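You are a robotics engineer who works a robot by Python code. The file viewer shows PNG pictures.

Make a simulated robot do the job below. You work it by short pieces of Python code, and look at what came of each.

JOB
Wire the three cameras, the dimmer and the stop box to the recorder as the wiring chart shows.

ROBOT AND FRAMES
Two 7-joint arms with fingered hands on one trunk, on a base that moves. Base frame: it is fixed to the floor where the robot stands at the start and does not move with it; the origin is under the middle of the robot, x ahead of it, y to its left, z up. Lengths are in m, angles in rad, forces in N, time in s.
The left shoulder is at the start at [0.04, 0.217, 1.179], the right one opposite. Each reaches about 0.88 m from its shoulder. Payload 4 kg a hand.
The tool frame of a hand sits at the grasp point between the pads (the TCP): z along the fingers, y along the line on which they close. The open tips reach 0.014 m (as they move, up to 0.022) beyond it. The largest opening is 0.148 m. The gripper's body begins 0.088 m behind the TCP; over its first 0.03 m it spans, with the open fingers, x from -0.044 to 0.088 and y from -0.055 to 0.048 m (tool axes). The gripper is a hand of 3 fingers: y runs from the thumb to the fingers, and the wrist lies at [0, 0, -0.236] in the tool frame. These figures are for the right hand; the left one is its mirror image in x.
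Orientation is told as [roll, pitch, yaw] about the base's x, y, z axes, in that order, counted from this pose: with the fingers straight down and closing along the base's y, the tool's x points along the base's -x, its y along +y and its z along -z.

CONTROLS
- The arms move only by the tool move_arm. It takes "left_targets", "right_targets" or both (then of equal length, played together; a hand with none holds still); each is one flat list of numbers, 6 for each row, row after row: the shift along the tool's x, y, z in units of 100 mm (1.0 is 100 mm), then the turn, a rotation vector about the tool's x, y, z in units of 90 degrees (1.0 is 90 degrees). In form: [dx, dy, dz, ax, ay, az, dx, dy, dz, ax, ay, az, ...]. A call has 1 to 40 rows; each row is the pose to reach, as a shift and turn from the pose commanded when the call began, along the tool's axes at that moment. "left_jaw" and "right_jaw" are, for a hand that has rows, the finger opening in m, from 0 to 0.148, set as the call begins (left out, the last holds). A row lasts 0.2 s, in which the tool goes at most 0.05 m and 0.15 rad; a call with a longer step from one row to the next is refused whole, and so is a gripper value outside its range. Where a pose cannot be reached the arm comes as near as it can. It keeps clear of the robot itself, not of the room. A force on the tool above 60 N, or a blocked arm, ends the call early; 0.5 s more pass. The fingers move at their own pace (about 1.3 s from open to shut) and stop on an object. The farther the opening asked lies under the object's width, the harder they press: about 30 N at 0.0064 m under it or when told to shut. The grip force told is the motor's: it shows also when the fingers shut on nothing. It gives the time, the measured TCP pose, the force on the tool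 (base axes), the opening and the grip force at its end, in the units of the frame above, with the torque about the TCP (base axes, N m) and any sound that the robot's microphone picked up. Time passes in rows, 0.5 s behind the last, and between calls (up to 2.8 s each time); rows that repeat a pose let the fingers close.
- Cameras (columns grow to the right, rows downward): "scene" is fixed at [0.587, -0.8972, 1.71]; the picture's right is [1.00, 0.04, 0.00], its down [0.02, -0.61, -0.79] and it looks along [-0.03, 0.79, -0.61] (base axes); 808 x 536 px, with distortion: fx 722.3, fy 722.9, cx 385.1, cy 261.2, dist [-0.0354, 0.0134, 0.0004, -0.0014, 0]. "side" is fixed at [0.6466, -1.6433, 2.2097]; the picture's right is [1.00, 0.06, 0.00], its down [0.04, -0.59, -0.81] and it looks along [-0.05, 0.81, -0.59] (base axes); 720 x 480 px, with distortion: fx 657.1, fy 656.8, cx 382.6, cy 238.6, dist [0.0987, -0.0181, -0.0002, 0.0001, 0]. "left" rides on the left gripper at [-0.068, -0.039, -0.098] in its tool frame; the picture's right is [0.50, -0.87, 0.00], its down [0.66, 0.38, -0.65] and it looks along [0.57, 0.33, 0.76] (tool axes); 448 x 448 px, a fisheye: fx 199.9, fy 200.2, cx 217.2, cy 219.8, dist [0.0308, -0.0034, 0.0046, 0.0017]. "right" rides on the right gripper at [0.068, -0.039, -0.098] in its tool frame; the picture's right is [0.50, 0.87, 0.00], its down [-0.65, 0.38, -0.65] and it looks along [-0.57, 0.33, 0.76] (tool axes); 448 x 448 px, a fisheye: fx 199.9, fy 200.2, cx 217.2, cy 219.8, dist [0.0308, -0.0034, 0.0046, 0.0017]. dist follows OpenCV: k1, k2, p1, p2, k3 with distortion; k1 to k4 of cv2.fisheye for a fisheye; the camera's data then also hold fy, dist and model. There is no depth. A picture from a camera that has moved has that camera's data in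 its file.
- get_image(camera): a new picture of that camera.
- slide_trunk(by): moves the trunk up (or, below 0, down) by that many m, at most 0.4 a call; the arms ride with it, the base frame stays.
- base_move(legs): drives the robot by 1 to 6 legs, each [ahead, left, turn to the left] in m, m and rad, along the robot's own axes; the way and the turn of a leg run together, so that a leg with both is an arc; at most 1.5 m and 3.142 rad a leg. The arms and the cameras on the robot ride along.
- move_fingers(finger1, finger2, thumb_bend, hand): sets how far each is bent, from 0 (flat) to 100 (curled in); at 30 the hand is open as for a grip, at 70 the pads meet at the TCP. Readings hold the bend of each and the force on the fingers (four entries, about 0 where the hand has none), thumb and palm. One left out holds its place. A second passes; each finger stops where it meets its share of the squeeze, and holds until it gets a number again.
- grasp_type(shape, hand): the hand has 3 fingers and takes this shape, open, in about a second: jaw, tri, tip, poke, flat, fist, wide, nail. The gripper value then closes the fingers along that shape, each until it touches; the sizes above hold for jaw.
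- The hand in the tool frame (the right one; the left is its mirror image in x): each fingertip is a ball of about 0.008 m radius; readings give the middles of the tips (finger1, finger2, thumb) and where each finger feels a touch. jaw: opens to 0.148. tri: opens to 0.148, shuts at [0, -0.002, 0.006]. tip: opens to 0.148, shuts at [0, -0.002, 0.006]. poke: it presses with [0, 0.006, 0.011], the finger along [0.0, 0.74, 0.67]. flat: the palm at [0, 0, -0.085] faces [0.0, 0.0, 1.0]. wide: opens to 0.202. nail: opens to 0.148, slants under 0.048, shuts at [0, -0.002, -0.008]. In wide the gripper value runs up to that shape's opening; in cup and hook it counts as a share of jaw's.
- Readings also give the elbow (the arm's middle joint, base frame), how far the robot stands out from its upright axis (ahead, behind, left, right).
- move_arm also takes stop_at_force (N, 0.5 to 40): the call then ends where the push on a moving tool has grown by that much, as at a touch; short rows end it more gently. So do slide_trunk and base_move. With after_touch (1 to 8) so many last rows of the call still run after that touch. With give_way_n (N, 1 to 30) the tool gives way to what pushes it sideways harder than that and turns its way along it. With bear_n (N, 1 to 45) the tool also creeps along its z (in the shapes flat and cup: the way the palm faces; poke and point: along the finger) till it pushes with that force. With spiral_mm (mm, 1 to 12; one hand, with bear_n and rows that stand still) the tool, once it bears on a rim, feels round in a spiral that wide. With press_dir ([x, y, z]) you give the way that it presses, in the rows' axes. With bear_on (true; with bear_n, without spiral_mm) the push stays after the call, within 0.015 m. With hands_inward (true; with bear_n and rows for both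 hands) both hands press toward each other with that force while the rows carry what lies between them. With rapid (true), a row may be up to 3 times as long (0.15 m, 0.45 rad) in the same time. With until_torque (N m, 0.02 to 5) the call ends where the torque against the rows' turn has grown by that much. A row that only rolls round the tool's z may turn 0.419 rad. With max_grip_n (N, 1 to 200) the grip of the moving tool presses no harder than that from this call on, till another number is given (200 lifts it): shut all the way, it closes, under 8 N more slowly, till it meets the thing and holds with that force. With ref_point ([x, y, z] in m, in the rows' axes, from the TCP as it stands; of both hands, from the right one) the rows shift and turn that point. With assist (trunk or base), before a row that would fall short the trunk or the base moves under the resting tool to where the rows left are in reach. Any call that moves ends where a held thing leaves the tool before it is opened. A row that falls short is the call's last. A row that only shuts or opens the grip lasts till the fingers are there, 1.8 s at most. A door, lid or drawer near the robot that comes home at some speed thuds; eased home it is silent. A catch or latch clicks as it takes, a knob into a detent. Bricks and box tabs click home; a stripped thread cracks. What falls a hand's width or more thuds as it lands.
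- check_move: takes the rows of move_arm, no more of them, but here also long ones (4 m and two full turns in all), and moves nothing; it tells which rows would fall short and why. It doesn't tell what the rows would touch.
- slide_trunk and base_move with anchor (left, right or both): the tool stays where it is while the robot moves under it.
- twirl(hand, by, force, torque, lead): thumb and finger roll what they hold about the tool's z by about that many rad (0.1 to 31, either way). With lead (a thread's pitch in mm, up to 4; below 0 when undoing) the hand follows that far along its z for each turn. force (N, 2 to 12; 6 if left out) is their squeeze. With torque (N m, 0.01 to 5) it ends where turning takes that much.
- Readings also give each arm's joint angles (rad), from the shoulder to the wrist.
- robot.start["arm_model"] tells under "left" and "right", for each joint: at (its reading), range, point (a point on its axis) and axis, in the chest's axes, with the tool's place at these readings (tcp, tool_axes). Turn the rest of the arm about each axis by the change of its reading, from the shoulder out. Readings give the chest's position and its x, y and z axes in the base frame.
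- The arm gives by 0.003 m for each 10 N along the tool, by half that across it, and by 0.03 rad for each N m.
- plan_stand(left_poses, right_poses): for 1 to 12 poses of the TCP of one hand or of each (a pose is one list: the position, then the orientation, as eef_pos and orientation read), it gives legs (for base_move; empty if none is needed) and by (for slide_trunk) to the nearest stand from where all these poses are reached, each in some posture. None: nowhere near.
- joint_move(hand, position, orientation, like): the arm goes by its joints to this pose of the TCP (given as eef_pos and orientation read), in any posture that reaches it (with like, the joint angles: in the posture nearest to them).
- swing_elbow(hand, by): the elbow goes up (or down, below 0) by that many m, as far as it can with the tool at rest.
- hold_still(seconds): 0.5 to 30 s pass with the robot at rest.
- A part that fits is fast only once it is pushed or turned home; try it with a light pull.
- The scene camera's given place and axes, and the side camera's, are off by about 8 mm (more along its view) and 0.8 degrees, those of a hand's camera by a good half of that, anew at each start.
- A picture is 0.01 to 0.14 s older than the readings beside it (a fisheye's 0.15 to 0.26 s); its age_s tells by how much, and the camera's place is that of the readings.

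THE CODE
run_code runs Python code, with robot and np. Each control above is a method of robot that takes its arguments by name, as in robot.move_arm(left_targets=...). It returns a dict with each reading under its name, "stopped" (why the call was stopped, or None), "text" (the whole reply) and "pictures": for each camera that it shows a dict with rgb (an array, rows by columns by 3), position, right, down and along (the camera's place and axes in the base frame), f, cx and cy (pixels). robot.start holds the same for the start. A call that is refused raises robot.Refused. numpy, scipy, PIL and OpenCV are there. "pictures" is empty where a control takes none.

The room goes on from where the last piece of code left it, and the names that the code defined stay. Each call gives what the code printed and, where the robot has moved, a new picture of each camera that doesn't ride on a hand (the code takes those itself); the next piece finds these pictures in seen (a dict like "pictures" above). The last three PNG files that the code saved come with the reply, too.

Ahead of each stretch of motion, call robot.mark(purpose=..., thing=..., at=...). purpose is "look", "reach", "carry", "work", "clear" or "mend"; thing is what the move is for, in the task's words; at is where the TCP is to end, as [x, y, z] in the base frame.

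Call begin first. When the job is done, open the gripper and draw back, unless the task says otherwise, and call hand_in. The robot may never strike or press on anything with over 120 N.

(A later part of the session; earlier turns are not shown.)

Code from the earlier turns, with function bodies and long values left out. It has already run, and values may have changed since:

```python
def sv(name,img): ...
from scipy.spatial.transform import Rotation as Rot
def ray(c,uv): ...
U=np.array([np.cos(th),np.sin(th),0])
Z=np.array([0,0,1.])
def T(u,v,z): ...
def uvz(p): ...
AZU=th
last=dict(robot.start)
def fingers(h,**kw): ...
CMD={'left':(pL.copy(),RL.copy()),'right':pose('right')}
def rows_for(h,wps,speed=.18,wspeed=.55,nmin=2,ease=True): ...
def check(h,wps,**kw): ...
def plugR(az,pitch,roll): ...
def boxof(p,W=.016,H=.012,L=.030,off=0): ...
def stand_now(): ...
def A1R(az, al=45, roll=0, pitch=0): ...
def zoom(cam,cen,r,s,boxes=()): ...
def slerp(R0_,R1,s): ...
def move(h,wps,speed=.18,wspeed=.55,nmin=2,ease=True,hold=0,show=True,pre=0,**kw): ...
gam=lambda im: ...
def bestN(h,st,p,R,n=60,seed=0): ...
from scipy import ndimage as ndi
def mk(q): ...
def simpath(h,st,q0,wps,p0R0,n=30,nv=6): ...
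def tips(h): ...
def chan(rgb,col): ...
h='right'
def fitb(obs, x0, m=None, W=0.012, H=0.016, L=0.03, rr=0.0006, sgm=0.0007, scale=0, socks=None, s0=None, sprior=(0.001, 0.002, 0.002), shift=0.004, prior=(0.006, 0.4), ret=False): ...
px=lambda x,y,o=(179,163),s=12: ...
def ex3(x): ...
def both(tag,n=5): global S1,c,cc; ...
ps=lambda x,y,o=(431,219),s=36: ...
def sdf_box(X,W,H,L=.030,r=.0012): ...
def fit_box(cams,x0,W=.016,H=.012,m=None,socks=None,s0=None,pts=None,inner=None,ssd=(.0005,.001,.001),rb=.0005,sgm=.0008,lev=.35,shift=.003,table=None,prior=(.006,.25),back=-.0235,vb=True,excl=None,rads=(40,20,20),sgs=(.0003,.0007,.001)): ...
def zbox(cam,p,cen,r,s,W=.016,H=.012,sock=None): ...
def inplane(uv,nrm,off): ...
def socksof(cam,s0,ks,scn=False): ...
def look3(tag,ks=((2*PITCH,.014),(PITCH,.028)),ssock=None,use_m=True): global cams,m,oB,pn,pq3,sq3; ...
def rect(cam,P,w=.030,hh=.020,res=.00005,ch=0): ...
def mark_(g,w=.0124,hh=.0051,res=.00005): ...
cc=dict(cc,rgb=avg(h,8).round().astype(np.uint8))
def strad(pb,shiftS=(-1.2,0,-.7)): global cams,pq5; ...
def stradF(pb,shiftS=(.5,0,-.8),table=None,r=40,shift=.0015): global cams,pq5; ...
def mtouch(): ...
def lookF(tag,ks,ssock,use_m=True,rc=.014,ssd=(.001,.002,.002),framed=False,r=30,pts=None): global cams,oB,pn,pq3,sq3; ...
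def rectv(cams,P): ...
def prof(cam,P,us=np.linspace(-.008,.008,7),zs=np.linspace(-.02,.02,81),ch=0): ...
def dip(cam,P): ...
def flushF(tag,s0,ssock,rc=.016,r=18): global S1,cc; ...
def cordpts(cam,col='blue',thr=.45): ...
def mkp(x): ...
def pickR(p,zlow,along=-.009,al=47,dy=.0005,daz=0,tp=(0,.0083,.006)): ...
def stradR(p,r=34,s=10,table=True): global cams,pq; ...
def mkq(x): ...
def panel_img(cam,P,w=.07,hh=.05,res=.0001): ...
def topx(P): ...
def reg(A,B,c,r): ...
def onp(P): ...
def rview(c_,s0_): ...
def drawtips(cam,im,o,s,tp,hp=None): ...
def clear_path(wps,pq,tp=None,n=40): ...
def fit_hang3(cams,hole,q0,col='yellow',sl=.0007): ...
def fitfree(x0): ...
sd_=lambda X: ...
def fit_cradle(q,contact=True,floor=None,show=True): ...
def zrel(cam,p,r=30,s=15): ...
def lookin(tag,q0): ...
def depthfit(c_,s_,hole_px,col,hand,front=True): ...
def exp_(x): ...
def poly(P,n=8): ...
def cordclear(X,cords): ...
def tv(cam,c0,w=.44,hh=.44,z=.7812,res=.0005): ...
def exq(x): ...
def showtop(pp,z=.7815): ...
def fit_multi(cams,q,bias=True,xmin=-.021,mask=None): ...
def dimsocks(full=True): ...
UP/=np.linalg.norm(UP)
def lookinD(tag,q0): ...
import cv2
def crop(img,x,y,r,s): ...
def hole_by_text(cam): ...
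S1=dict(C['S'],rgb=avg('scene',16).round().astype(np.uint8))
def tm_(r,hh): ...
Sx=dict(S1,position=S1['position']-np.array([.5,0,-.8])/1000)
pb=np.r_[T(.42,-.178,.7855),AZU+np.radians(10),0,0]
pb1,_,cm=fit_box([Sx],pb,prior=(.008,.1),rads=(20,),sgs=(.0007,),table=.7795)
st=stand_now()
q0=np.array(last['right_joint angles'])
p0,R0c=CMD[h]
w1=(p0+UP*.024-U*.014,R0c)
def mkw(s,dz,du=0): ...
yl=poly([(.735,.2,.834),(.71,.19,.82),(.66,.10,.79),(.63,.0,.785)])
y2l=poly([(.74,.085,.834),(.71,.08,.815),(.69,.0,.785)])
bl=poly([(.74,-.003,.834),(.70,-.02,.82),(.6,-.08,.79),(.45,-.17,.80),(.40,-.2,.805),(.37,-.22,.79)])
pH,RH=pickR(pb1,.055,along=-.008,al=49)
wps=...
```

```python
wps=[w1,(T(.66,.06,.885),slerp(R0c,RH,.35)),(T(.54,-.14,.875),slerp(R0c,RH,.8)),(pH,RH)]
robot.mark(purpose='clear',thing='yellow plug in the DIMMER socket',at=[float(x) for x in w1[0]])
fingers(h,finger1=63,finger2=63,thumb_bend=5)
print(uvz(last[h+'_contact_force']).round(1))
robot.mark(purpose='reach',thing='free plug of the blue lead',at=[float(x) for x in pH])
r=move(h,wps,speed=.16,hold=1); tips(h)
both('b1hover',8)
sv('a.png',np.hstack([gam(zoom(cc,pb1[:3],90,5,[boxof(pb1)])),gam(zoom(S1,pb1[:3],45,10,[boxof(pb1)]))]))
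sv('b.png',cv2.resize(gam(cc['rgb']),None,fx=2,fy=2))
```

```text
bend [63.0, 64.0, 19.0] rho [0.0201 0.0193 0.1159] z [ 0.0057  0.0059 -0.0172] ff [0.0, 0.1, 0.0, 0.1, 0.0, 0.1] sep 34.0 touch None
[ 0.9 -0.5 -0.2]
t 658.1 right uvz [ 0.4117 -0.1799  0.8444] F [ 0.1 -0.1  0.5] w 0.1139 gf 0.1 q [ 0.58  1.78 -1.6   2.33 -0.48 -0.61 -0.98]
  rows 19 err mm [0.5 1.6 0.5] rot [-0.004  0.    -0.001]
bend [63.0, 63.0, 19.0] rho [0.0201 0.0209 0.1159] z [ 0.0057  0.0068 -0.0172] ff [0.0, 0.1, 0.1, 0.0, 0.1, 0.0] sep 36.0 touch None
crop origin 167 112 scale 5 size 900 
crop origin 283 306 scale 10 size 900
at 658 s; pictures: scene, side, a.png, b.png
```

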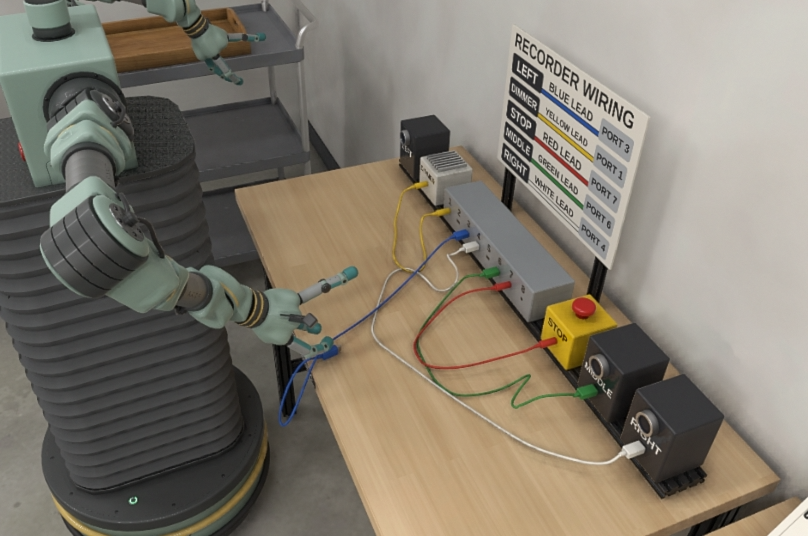

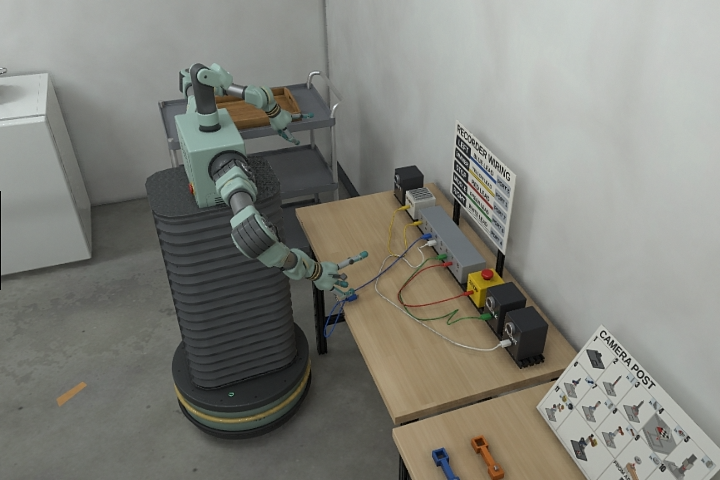

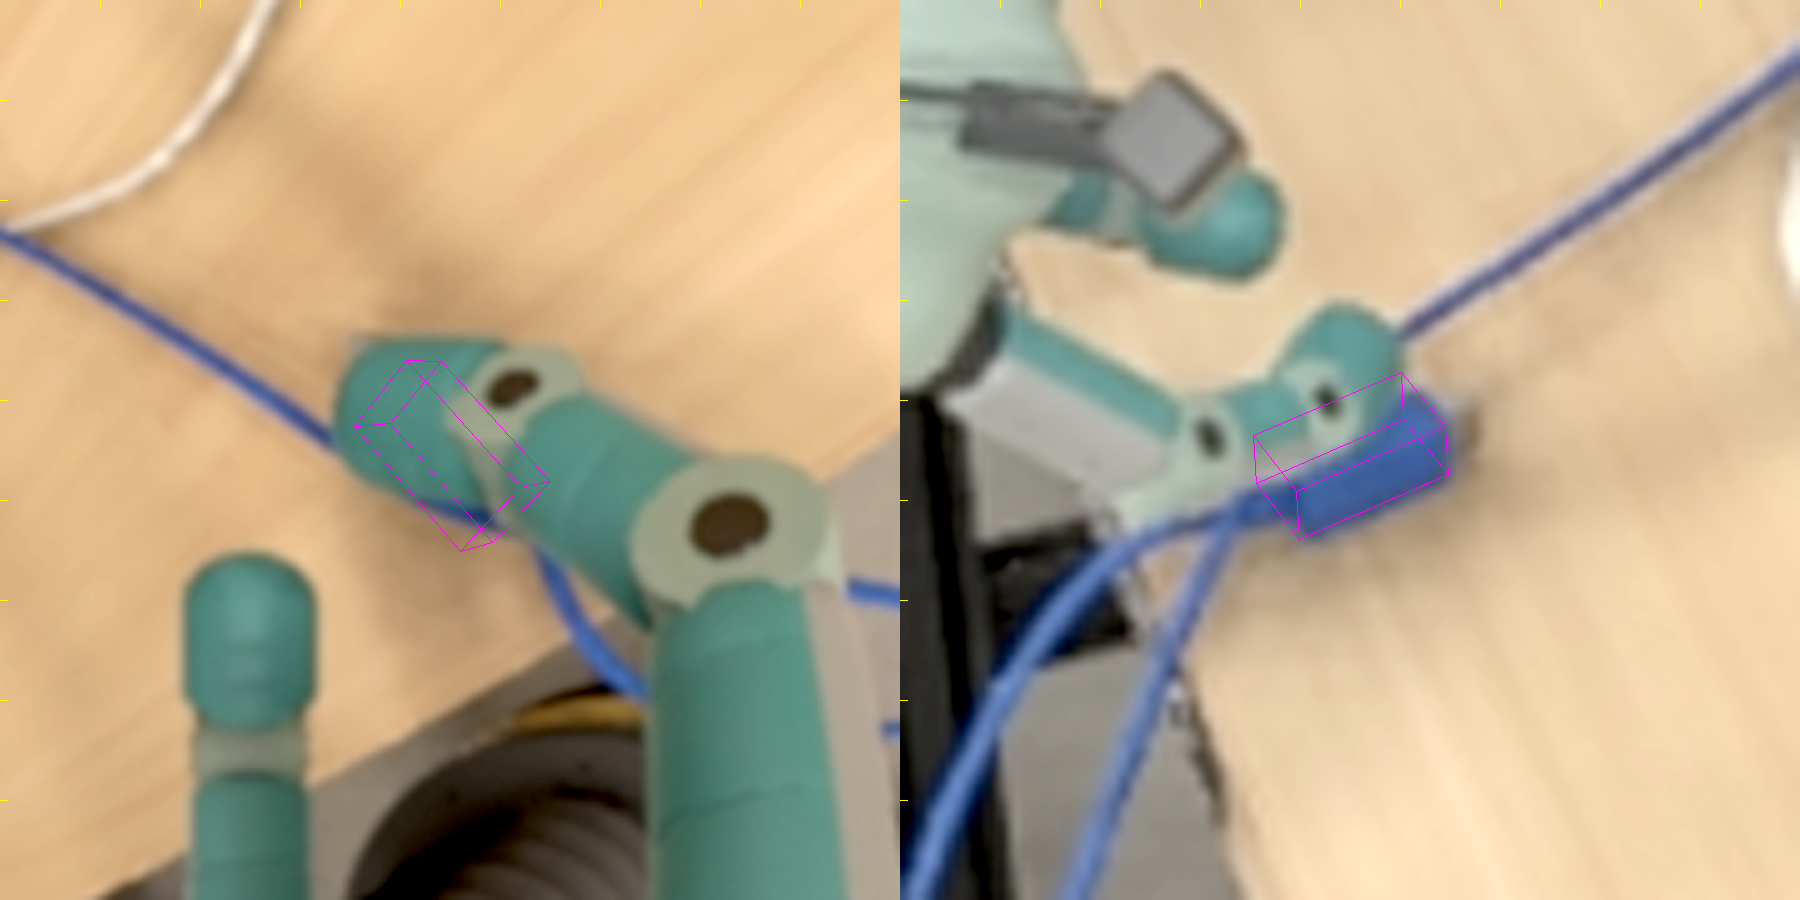

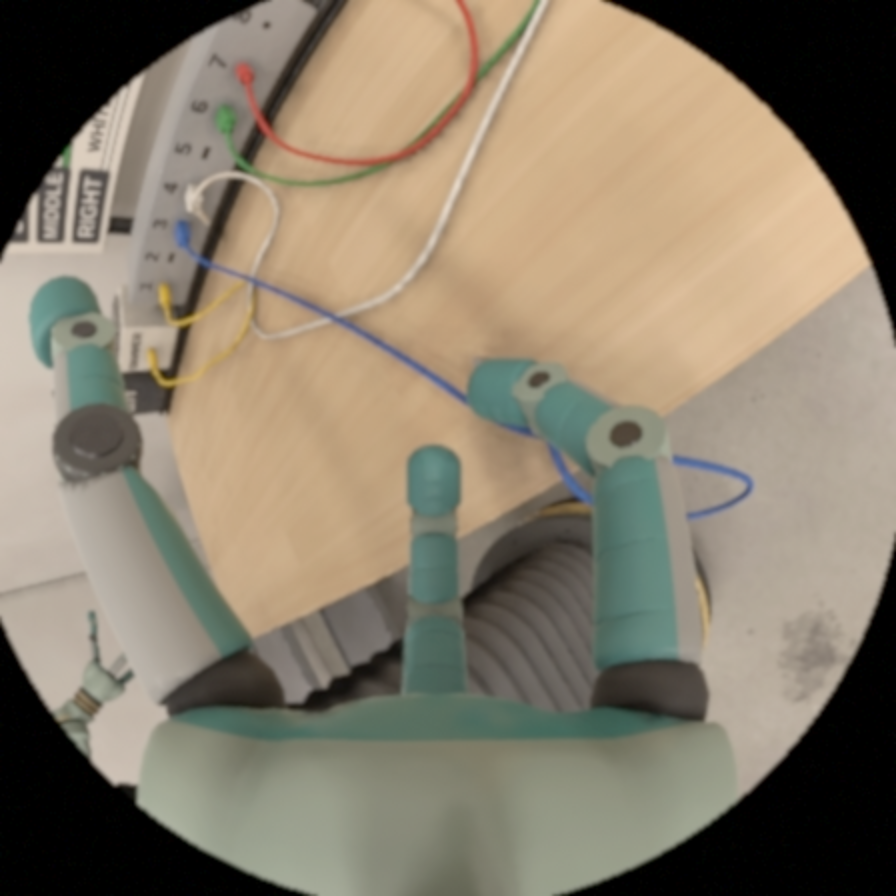

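```python
def trace(cam,pts,col='blue',w=4):
    m=chan(cam['rgb'],col); pts=np.array(pts,float); out=[]
    for a,b in zip(pts[:-1],pts[1:]):
        n=np.array([-(b-a)[1],(b-a)[0]]); n/=np.linalg.norm(n)
        for s in np.linspace(0,1,max(2,int(np.linalg.norm(b-a)/2)),endpoint=False):
            p=a+(b-a)*s; t=np.linspace(-w,w,41); pr=ndi.map_coordinates(m,[(p[1]+t*n[1]),(p[0]+t*n[0])],order=3); k=np.clip(pr-(pr.min()+pr.max())/2,0,None); out.append(p+n*(k@t)/k.sum())
    return np.array(out)
hp=trace(cc,[(125,140),(167,158),(200,178),(232,199)]); hp=np.r_[hp,[[167+425/5-.5,112+503/5-.5],[167+460/5-.5,112+515/5-.5],[167+490/5-.5,112+521/5-.5]]]
sp=trace(Sx,[(420,270),(385,303),(360,322),(335,339),(326,344),(321,349)],w=2.5)
sp=np.r_[sp,trace(Sx,[(314,361),(308,376),(300,400)],w=2.5)]
Dh=ray(cc,hp); Ds=ray(Sx,sp); o1,o2=cc['position'],Sx['position']; res=[]
for d in Dh[::3].tolist()+Dh[-3:].tolist():
    d=np.array(d); n=np.cross(d,o2-o1); n/=np.linalg.norm(n); e=Ds@n; i=np.where(e[:-1]*e[1:]<0)[0]
    for j in i:
        d2=Ds[j]+(Ds[j+1]-Ds[j])*e[j]/(e[j]-e[j+1]); t=np.linalg.lstsq(np.c_[d,-d2],o2-o1,rcond=None)[0]; P=o1+d*t[0]
        if .76<P[2]<.87: res.append(P); print(uvz(P).round(4),'rel plug',((P-pb1[:3])@plugR(pb1[3],0,0)*1e3).round(1))
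print(uvz(o1),uvz(o2))
```

```text
[ 0.6477 -0.0409  0.7935] rel plug [251.7  93.8   8. ]
[ 0.6307 -0.0502  0.7903] rel plug [233.3  87.9   4.9]
[ 0.614  -0.06    0.7883] rel plug [215.   81.4   2.8]
[ 0.5978 -0.0698  0.7869] rel plug [197.2  74.9   1.4]
[ 0.5836 -0.0777  0.7851] rel plug [181.9  69.8  -0.4]
[ 0.5703 -0.0852  0.7837] rel plug [167.4  65.   -1.8]
[ 0.5569 -0.0931  0.7833] rel plug [152.7  59.7  -2.2]
[ 0.544  -0.1006  0.7833] rel plug [138.6  54.9  -2.2]
[ 0.5314 -0.1091  0.7845] rel plug [124.6  48.9  -1. ]
[ 0.5198 -0.116   0.7855] rel plug [112.   44.2  -0. ]
[ 0.5091 -0.1222  0.7864] rel plug [100.3  40.2   0.9]
[ 0.4989 -0.1282  0.7876] rel plug [89.1 36.2  2.1]
[ 0.4892 -0.134   0.7891] rel plug [78.4 32.3  3.6]
[ 0.48   -0.1396  0.7906] rel plug [68.4 28.6  5.1]
[ 0.4711 -0.1453  0.7928] rel plug [58.6 24.7  7.3]
[ 0.463  -0.1502  0.7944] rel plug [49.7 21.4  9. ]
[ 0.4558 -0.1544  0.7956] rel plug [41.8 18.6 10.1]
[ 0.4485 -0.1589  0.7975] rel plug [33.8 15.6 12. ]
[ 0.4418 -0.1628  0.7989] rel plug [26.5 13.1 13.4]
[ 0.4359 -0.1659  0.7994] rel plug [20.1 11.1 13.9]
[ 0.4127 -0.1739  0.7907] rel plug [-4.1  7.7  5.2]
[ 0.4127 -0.1739  0.7907] rel plug [-4.1  7.7  5.2]
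[ 0.4077 -0.1778  0.7891] rel plug [-9.8  4.8  3.7]
[ 0.4035 -0.1832  0.7912] rel plug [-15.    0.2   5.7]
[ 0.3789 -0.2586  0.9391] [ 0.1701 -1.0583  1.7053]
at 658 s; pictures: none, as the robot has not moved
```

```python
Rb=plugR(pb1[3],0,0); azb=np.degrees(pb1[3]-AZU); tR=np.array(last['right_fingertips'])[0]
def rt(x,y,z,daz,al=47):
    R=A1R(azb+daz,al,0); return pb1[:3]+Rb@np.array([x,y,z])/1000-R@tR,R
wps=[rt(45,32,42,-14),rt(62,44,20,-20),rt(62,36,8,-20),rt(61,5,7.5,-16),rt(56,-21,7.5,-6)]
bl2=np.array(res[:20]+[pb1[:3]+Rb@np.array(a)/1000 for a in [(10,7.8,15),(0,4.5,15.5),(-10,1,15),(-20,-3,13),(-30,-7,9),(-42,-12,1)]])
pl=np.array([pb1[:3]+Rb@np.array([x,y,z])/1000 for x in np.linspace(-15,15,11) for y in(-8,0,8) for z in (6,)]+[pb1[:3]+Rb@np.array([x,y,2.3])/1000 for x in(20,24) for y in(-6,0,6)])
wh=poly([(.6,-.025,.782),(.55,-.09,.782),(.515,-.15,.782),(.51,-.175,.782),(.52,-.21,.782),(.56,-.3,.782)])
X=rows_for(h,wps,speed=.06); print(cordclear(X,[bl2,pl,wh]).T); print(check(h,wps,speed=.06)); simpath(h,stand_now(),np.array(last['right_joint angles']),wps,CMD[h])
```

```text
[[29. 30. 31. 31. 29. 27. 22. 17. 10. -2. -5.  2. -6. -2. -1.]
 [36. 38. 39. 40. 38. 35. 33. 33. 26. 13.  8.  8.  9. 14. 19.]
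 [99. 94. 89. 83. 78. 70. 62. 52. 44. 36. 31. 27. 24. 25. 27.]
 [49. 51. 52. 52. 50. 45. 37. 26. 15.  6.  6.  6.  6.  6.  6.]]
every row is in reach
right fingertips at the last pose, as now bent (base frame): [[0.514, 0.017, 0.792], [0.496, 0.049, 0.792], [0.566, 0.066, 0.9]]
  end [ 0.55  1.55 -1.42  2.2  -0.02 -0.74 -1.25] sign [-1 -1 -1 -1 -1 -1] step 0.04 min|q6| [0.62 0.62 0.62 0.62 0.62 0.62] margin [0.04 0.04 0.04 0.04 0.04 0.04] err 0.0000 T 1.3
at 658 s; pictures: scene, side
```

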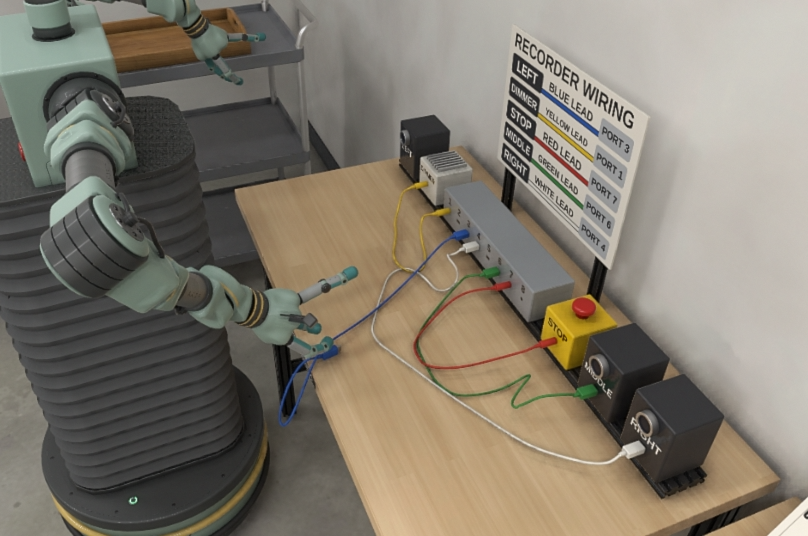

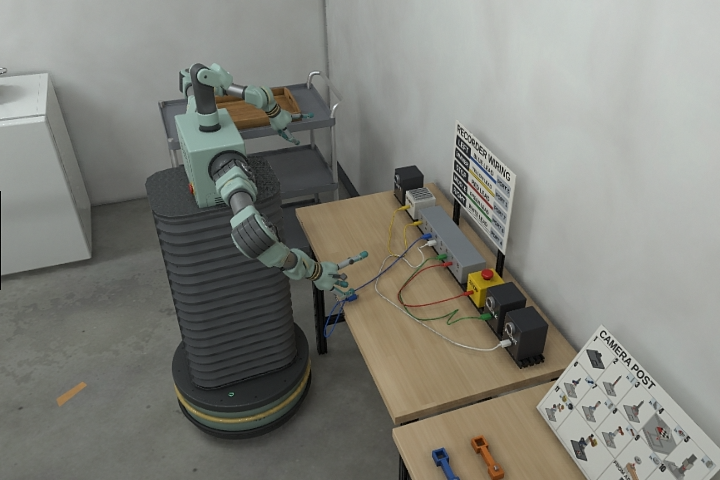

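```python
wps=[rt(45,30,42,-12),rt(63,43,22,-18),rt(63,41,8,-18)]
robot.mark(purpose='reach',thing='blue cord lying across its own free plug',at=[float(x) for x in wps[-1][0]])
r=move(h,wps,speed=.08,hold=1); tips(h)
both('b1side',8)
sv('a.png',np.hstack([gam(zoom(cc,pb1[:3]+Rb[:,0]*.015,90,5,[boxof(pb1)])),gam(zoom(S1,pb1[:3]+Rb[:,0]*.015,45,10,[boxof(pb1)]))]))
```

```text
t 660.1 right uvz [ 0.4775 -0.1104  0.8037] F [ 0.2 -0.3 -0.7] w 0.1139 gf 0.1 q [ 0.55  1.34 -1.39  2.38  0.28 -1.37 -1.05]
  rows 9 err mm [ 0.6  0.7 -0.7] rot [0.003 0.002 0.   ]
bend [63.0, 63.0, 19.0] rho [0.0201 0.0209 0.1159] z [ 0.0057  0.0068 -0.0172] ff [0.1, 0.0, 0.0, 0.0, 0.1, 0.0] sep 36.0 touch None
crop origin 259 81 scale 5 size 900 
crop origin 290 303 scale 10 size 900
at 660 s; pictures: scene, side, a.png
```

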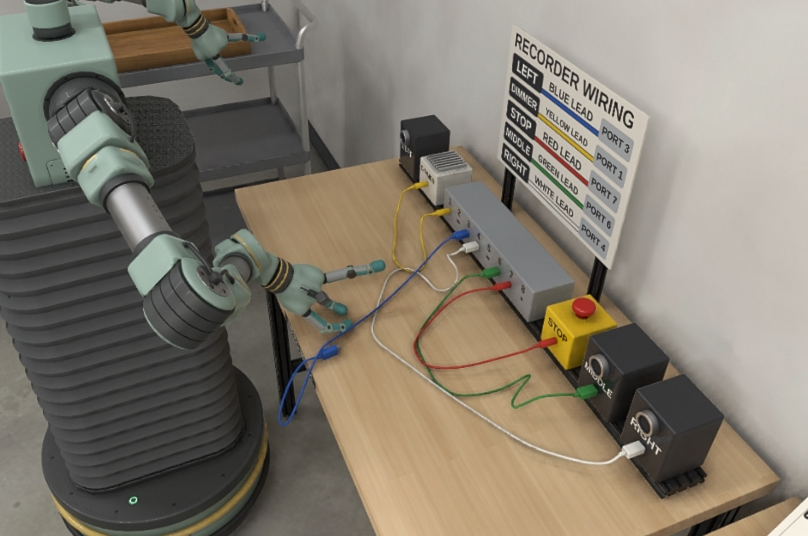

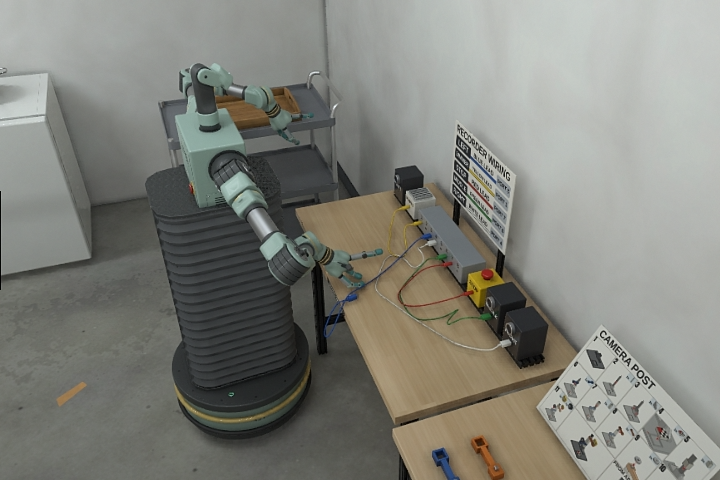

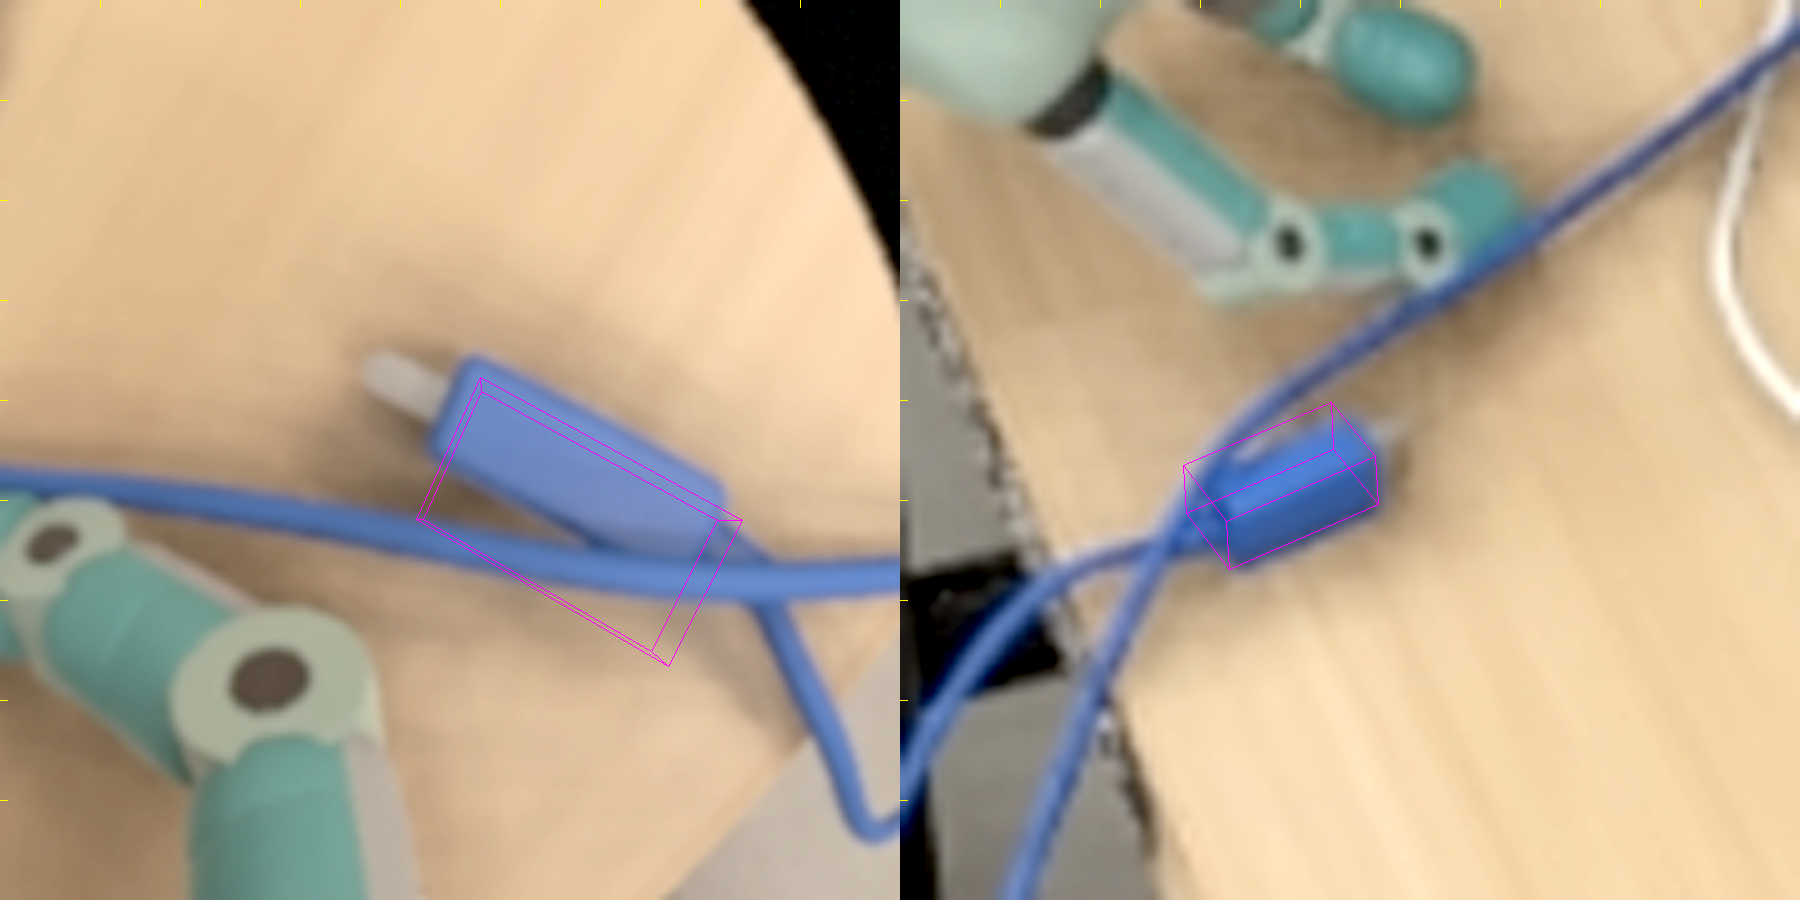

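```python
Sx=dict(S1,position=S1['position']-np.array([.5,0,-.8])/1000)
x0=np.r_[T(.420,-.1845,.7875),AZU+np.radians(11),0,0]
ex0=lambda P:(P[:,1]>81+(465+(P[:,0]-259)*5*.14)/5)
ex1=lambda P:(P[:,0]<324)|(P[:,1]<348-(P[:,0]-324)*.55)
pb1,_,cams=fit_box([cc,Sx],x0,W=.012,H=.016,shift=.0015,prior=(.008,.12),table=.7795,excl=[ex0,ex1],rads=(50,20))
sv('a.png',np.hstack([zbox(cams[0],pb1,pb1[:3],60,7,W=.012,H=.016),zbox(cams[1],pb1,pb1[:3],30,14,W=.012,H=.016)]))
def tri2(c1,p1,c2,p2):
    d1=ray(c1,np.array([p1]))[0]; d2=ray(c2,np.array([p2]))[0]; t=np.linalg.lstsq(np.c_[d1,-d2],c2['position']-c1['position'],rcond=None)[0]; a=c1['position']+d1*t[0]; b=c2['position']+d2*t[1]; return a,np.linalg.norm(a-b)
pt,Rt=CMD[h]; Rb=plugR(pb1[3],0,0)
for a,b in (((259+52/5-.5,81+543/5-.5),(290+529/10-.5,303+243/10-.5)),((259+270/5-.5,81+680/5-.5),(290+390/10-.5,303+244/10-.5))):
    P,e=tri2(cc,a,cams[1],b); print('tool',((P-pt)@Rt*1e3).round(1),'plug',((P-pb1[:3])@Rb*1e3).round(1),'err',round(e*1e3,1))
print('tips',((pt+np.array(last['right_fingertips'])@Rt.T-pb1[:3])@Rb*1e3).round(1))
# cord again, with the steeper view
hp=trace(cc,[(262,176),(300,180),(335,186),(355,191)],w=7); hp=np.r_[hp,[[259+x/5-.5,81+y/5-.5] for x,y in((560,560),(620,571),(700,579),(800,580),(880,578))]]
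sp=np.r_[trace(cams[1],[(385,303),(360,322),(335,339),(326,344),(321,349)],w=2.5),[[290+x/10-.5,303+y/10-.5] for x,y in((295,490),(275,530),(255,570))],trace(cams[1],[(314,361),(308,376),(300,400)],w=2.5)]
Dh=ray(cc,hp); Ds=ray(cams[1],sp); o1,o2=cc['position'],cams[1]['position']; res2=[]
for d in Dh[:-5:6].tolist()+Dh[-5:].tolist():
    d=np.array(d); n=np.cross(d,o2-o1); n/=np.linalg.norm(n); e=Ds@n; i=np.where(e[:-1]*e[1:]<0)[0]
    for j in i:
        d2=Ds[j]+(Ds[j+1]-Ds[j])*e[j]/(e[j]-e[j+1]); t=np.linalg.lstsq(np.c_[d,-d2],o2-o1,rcond=None)[0]; P=o1+d*t[0]
        if .76<P[2]<.87: res2.append(P); print(uvz(P).round(4),'rel plug',((P-pb1[:3])@Rb*1e3).round(1))
```

```text
centre [ 0.4212 -0.1843  0.7877] az 11.2 pitch -0.5 roll -1.4 sd [0.6 2.  3. ] bias [-0.19 -0.4 ] pts [215, 63] rms 0.21 pinch None shift [-1.7 -0.6 -0.5]
crop origin 313 115 scale 7 size 840 
crop origin 299 322 scale 14 size 840 
tool [35.5 11.2 -6.4] plug [46.  31.  12.9] err 0.3
tool [ 47.2  17.8 -37.7] plug [16.3 28.6 29.4] err 0.1
tips [[ 61.   44.9   5.8]
 [ 72.7  78.9   4.7]
 [131.8  39.8 113.2]]
[ 0.4704 -0.1453  0.793 ] rel plug [55.8 28.7  5.4]
[ 0.4634 -0.1505  0.795 ] rel plug [48.  25.   7.4]
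[ 0.4569 -0.1542  0.7959] rel plug [40.8 22.6  8.2]
[ 0.4506 -0.1577  0.7969] rel plug [34.  20.4  9.2]
[ 0.4446 -0.1611  0.7977] rel plug [27.4 18.3 10. ]
[ 0.4388 -0.1643  0.7984] rel plug [21.1 16.2 10.8]
[ 0.4332 -0.1673  0.799 ] rel plug [15.  14.3 11.4]
[ 0.4278 -0.1702  0.7998] rel plug [ 9.2 12.5 12.2]
[ 0.418  -0.1761  0.8004] rel plug [-1.5  8.7 12.8]
[ 0.4123 -0.1792  0.7953] rel plug [-7.7  6.7  7.6]
[ 0.4059 -0.1837  0.7966] rel plug [-14.9   3.5   8.9]
[ 0.3975 -0.1906  0.7941] rel plug [-24.4  -1.6   6.5]
[ 0.39   -0.197   0.7902] rel plug [-33.1  -6.4   2.6]
at 660 s; pictures: a.png
```

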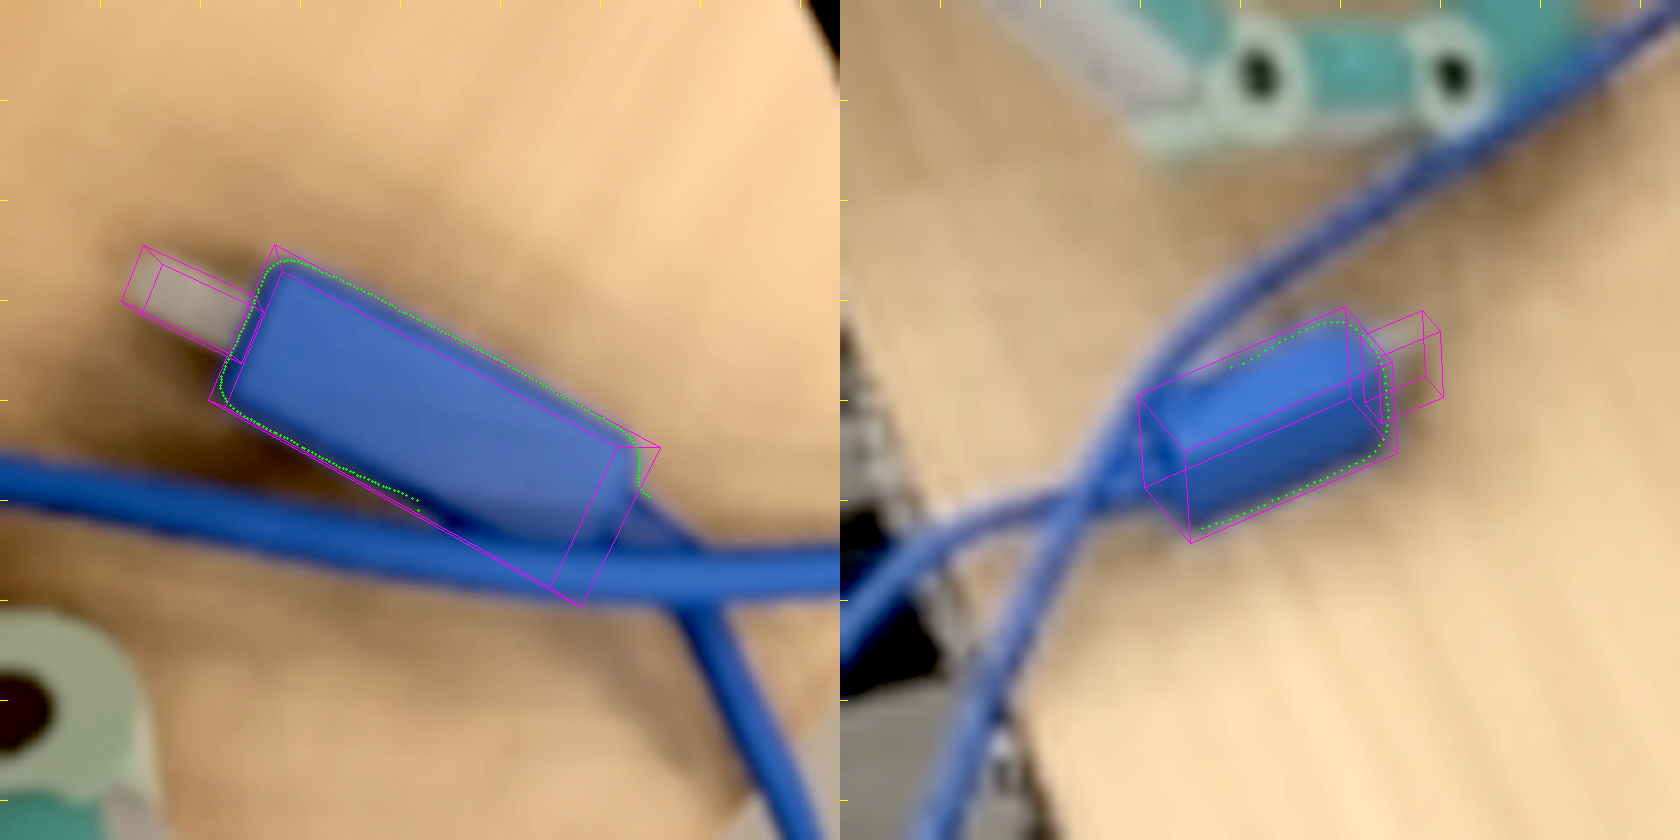

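```python
azb=np.degrees(pb1[3]-AZU)
wps=[rt(70,47,4,-18),rt(72,32,5.5,-18),rt(72,10,11,-16),rt(68,-12,12,-10),rt(62,-24,10,-5)]
pl=np.array([pb1[:3]+Rb@np.array([x,y,8])/1000 for x in np.linspace(-15,15,11) for y in(-6,0,6)]+[pb1[:3]+Rb@np.array([x,0,6])/1000 for x in(18,21,24)])
def linkclear(X,P):
    p0_,R0_=CMD[h]; t=np.array(last['right_fingertips']); out=[]
    ch=[np.concatenate([np.linspace(a,b,6) for a,b in zip(c_[:-1],c_[1:])]) for c_ in (np.array([t[0],[.0315,.0182,-.0064],[.0427,.0256,-.0377]]),np.array([t[1],[-.0315,.0182,-.0064],[-.0427,.0256,-.0377]]))]
    for x in X:
        p=p0_+R0_@x[:3]/10; R=R0_@Rot.from_rotvec(x[3:]*np.pi/2).as_matrix(); out.append([np.linalg.norm((p+k@R.T)[:,None]-P[None],axis=2).min()-.009 for k in ch])
    return (np.array(out).T*1e3).round(0)
X=rows_for(h,wps,speed=.04); print(linkclear(X,pl)); print(linkclear(X,wh))
if linkclear(X,pl).min()>=2.5:
    robot.mark(purpose='work',thing='blue cord off its own free plug',at=[float(x) for x in wps[-1][0]])
    r=move(h,wps,speed=.04,hold=1); tips(h)
    both('b1swept',8)
    sv('a.png',np.hstack([gam(zoom(cc,pb1[:3]+Rb[:,0]*.015,90,5,[boxof(pb1,.012,.016)])),gam(zoom(S1,pb1[:3]+Rb[:,0]*.015,45,10,[boxof(pb1,.012,.016)]))]))
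```

```text
[[25. 25. 19. 13. 12. 11. 14. 19. 25. 29. 32.]
 [88. 90. 85. 78. 72. 65. 58. 50. 43. 35. 29.]]
[[37. 34. 28. 23. 21. 19. 18. 18. 19. 21. 23.]
 [51. 47. 41. 35. 30. 26. 23. 21. 21. 22. 24.]]
t 663.6 right uvz [ 0.4877 -0.1768  0.8082] F [0.3 0.2 0. ] w 0.1139 gf 0.1 q [ 0.62  1.56 -1.45  2.17  0.02 -0.66 -1.32]
  rows 12 err mm [ 0.6  1.2 -0.4] rot [-0.005  0.004  0.001]
bend [63.0, 63.0, 19.0] rho [0.0201 0.0209 0.1159] z [ 0.0057  0.0068 -0.0172] ff [0.0, 0.0, 0.0, 0.0, 0.0, 0.1] sep 36.0 touch None
crop origin 191 181 scale 5 size 900 
crop origin 292 303 scale 10 size 900
at 664 s; pictures: scene, side, a.png
```

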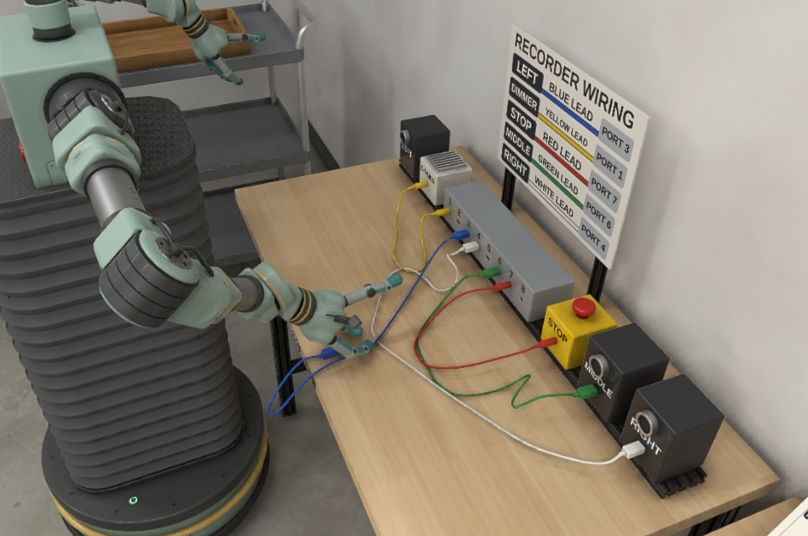

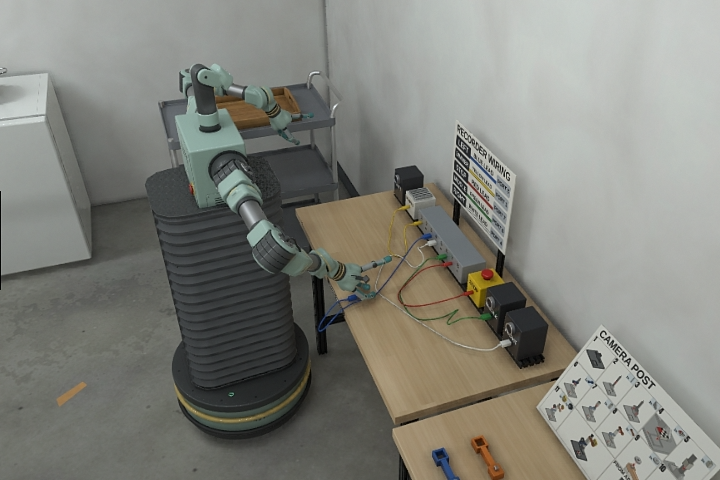

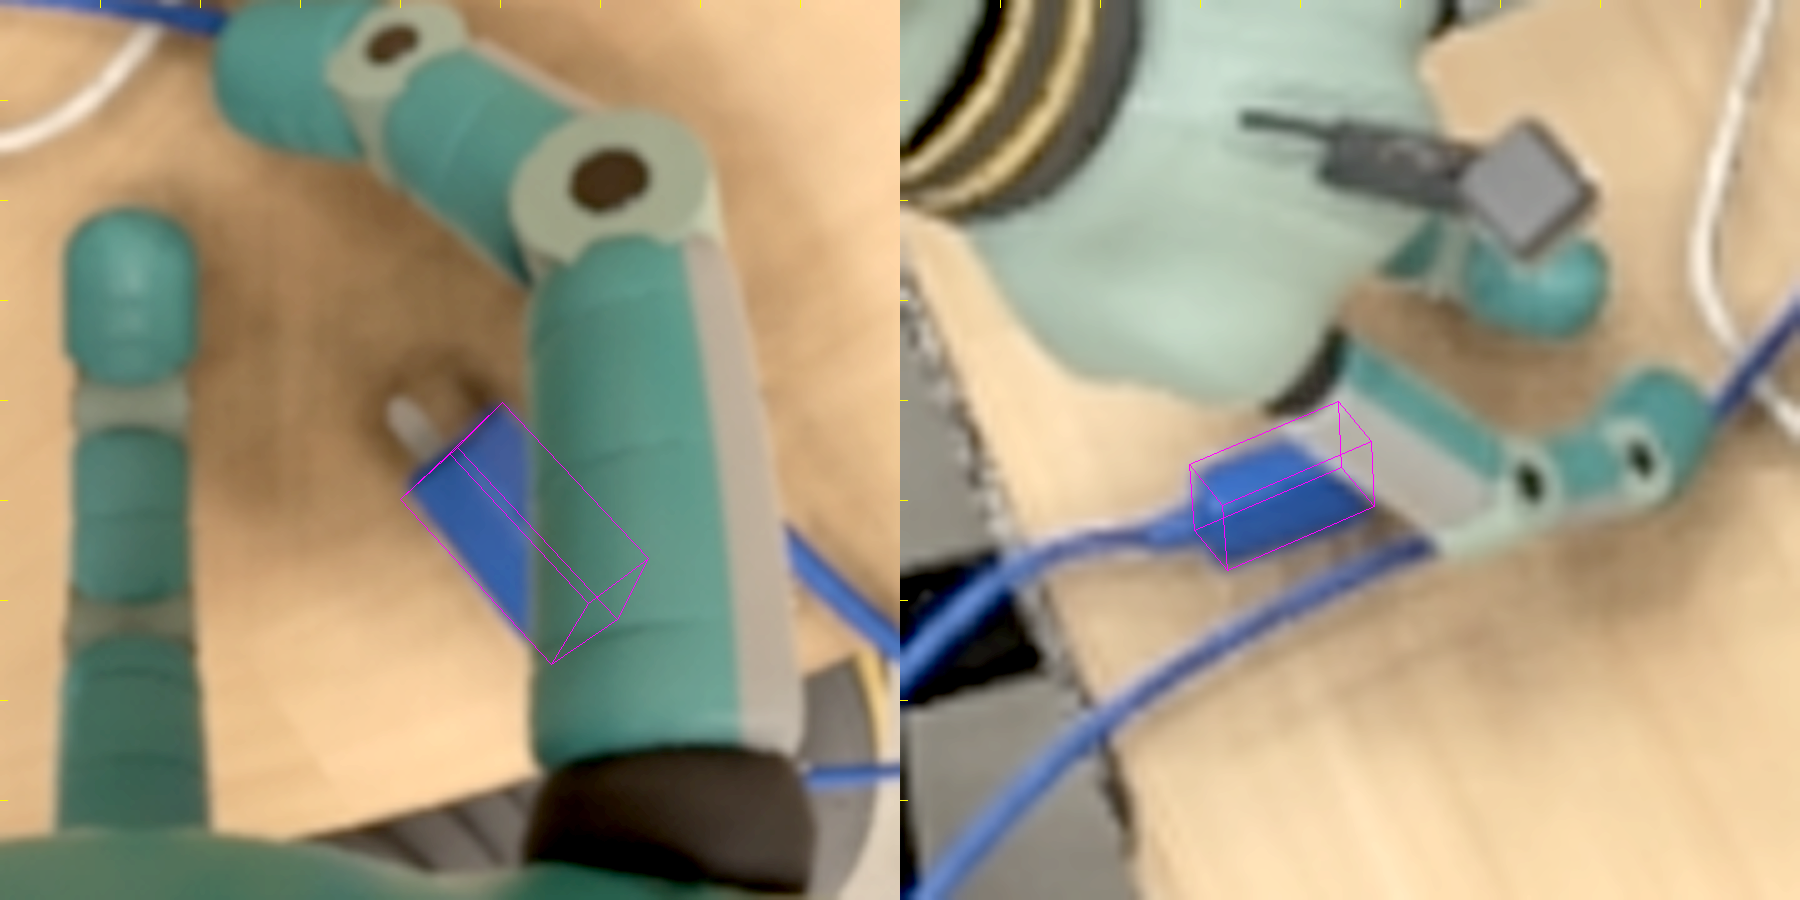

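```python
wps=[rt(40,-20,5.5,-1),rt(15,-17.5,3.8,0),rt(-5,-17,3.5,0)]
X=rows_for(h,wps,speed=.06); print(linkclear(X,np.r_[pl,pl-Z*.004]))
robot.mark(purpose='reach',thing='free plug of the blue lead',at=[float(x) for x in wps[-1][0]])
r=move(h,wps,speed=.06,hold=1); tips(h)
both('b1strad',8); Sx=dict(S1,position=S1['position']-np.array([.5,0,-.8])/1000)
pb2,_,cams=fit_box([cc,Sx],pb1,W=.012,H=.016,shift=.0015,prior=(.004,.06),table=.7795)
pt,Rt=CMD[h]; print(((pt+np.array(last['right_fingertips'])@Rt.T-pb2[:3])@plugR(pb2[3],0,0)*1e3).round(1))
sv('a.png',np.hstack([zbox(cams[0],pb2,pb2[:3],70,6,W=.012,H=.016),zbox(cams[1],pb2,pb2[:3],35,12,W=.012,H=.016)]))
```

```text
[[28. 19. 10.  3.  2.  2.]
 [24. 16.  9.  4.  4.  4.]]
t 665.3 right uvz [ 0.4187 -0.1826  0.8031] F [ 0.5 -0.4  0.3] w 0.1137 gf 0.0 q [ 0.53  1.68 -1.59  2.22 -0.48 -0.6  -0.99]
  rows 7 err mm [0.2 1.5 1. ] rot [-0.004  0.004  0.002]
bend [63.0, 63.0, 19.0] rho [0.0201 0.0209 0.1159] z [ 0.0057  0.0068 -0.0172] ff [0.0, 0.1, 0.0, 0.1, 0.0, 0.1] sep 36.0 touch None
centre [ 0.4215 -0.1827  0.7898] az 11.1 pitch 8.5 roll 0.7 sd [2.1 2.1 3.5] bias [-0.03 -0.19] pts [62, 29] rms 0.52 pinch None shift [-1.   0.4  0.6]
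[[ -5.6 -18.5   1.4]
 [ -5.2  17.5   0.2]
 [ 63.2  -1.  108.8]]
crop origin 156 141 scale 6 size 840 
crop origin 294 315 scale 12 size 840
at 666 s; pictures: scene, side, a.png
```

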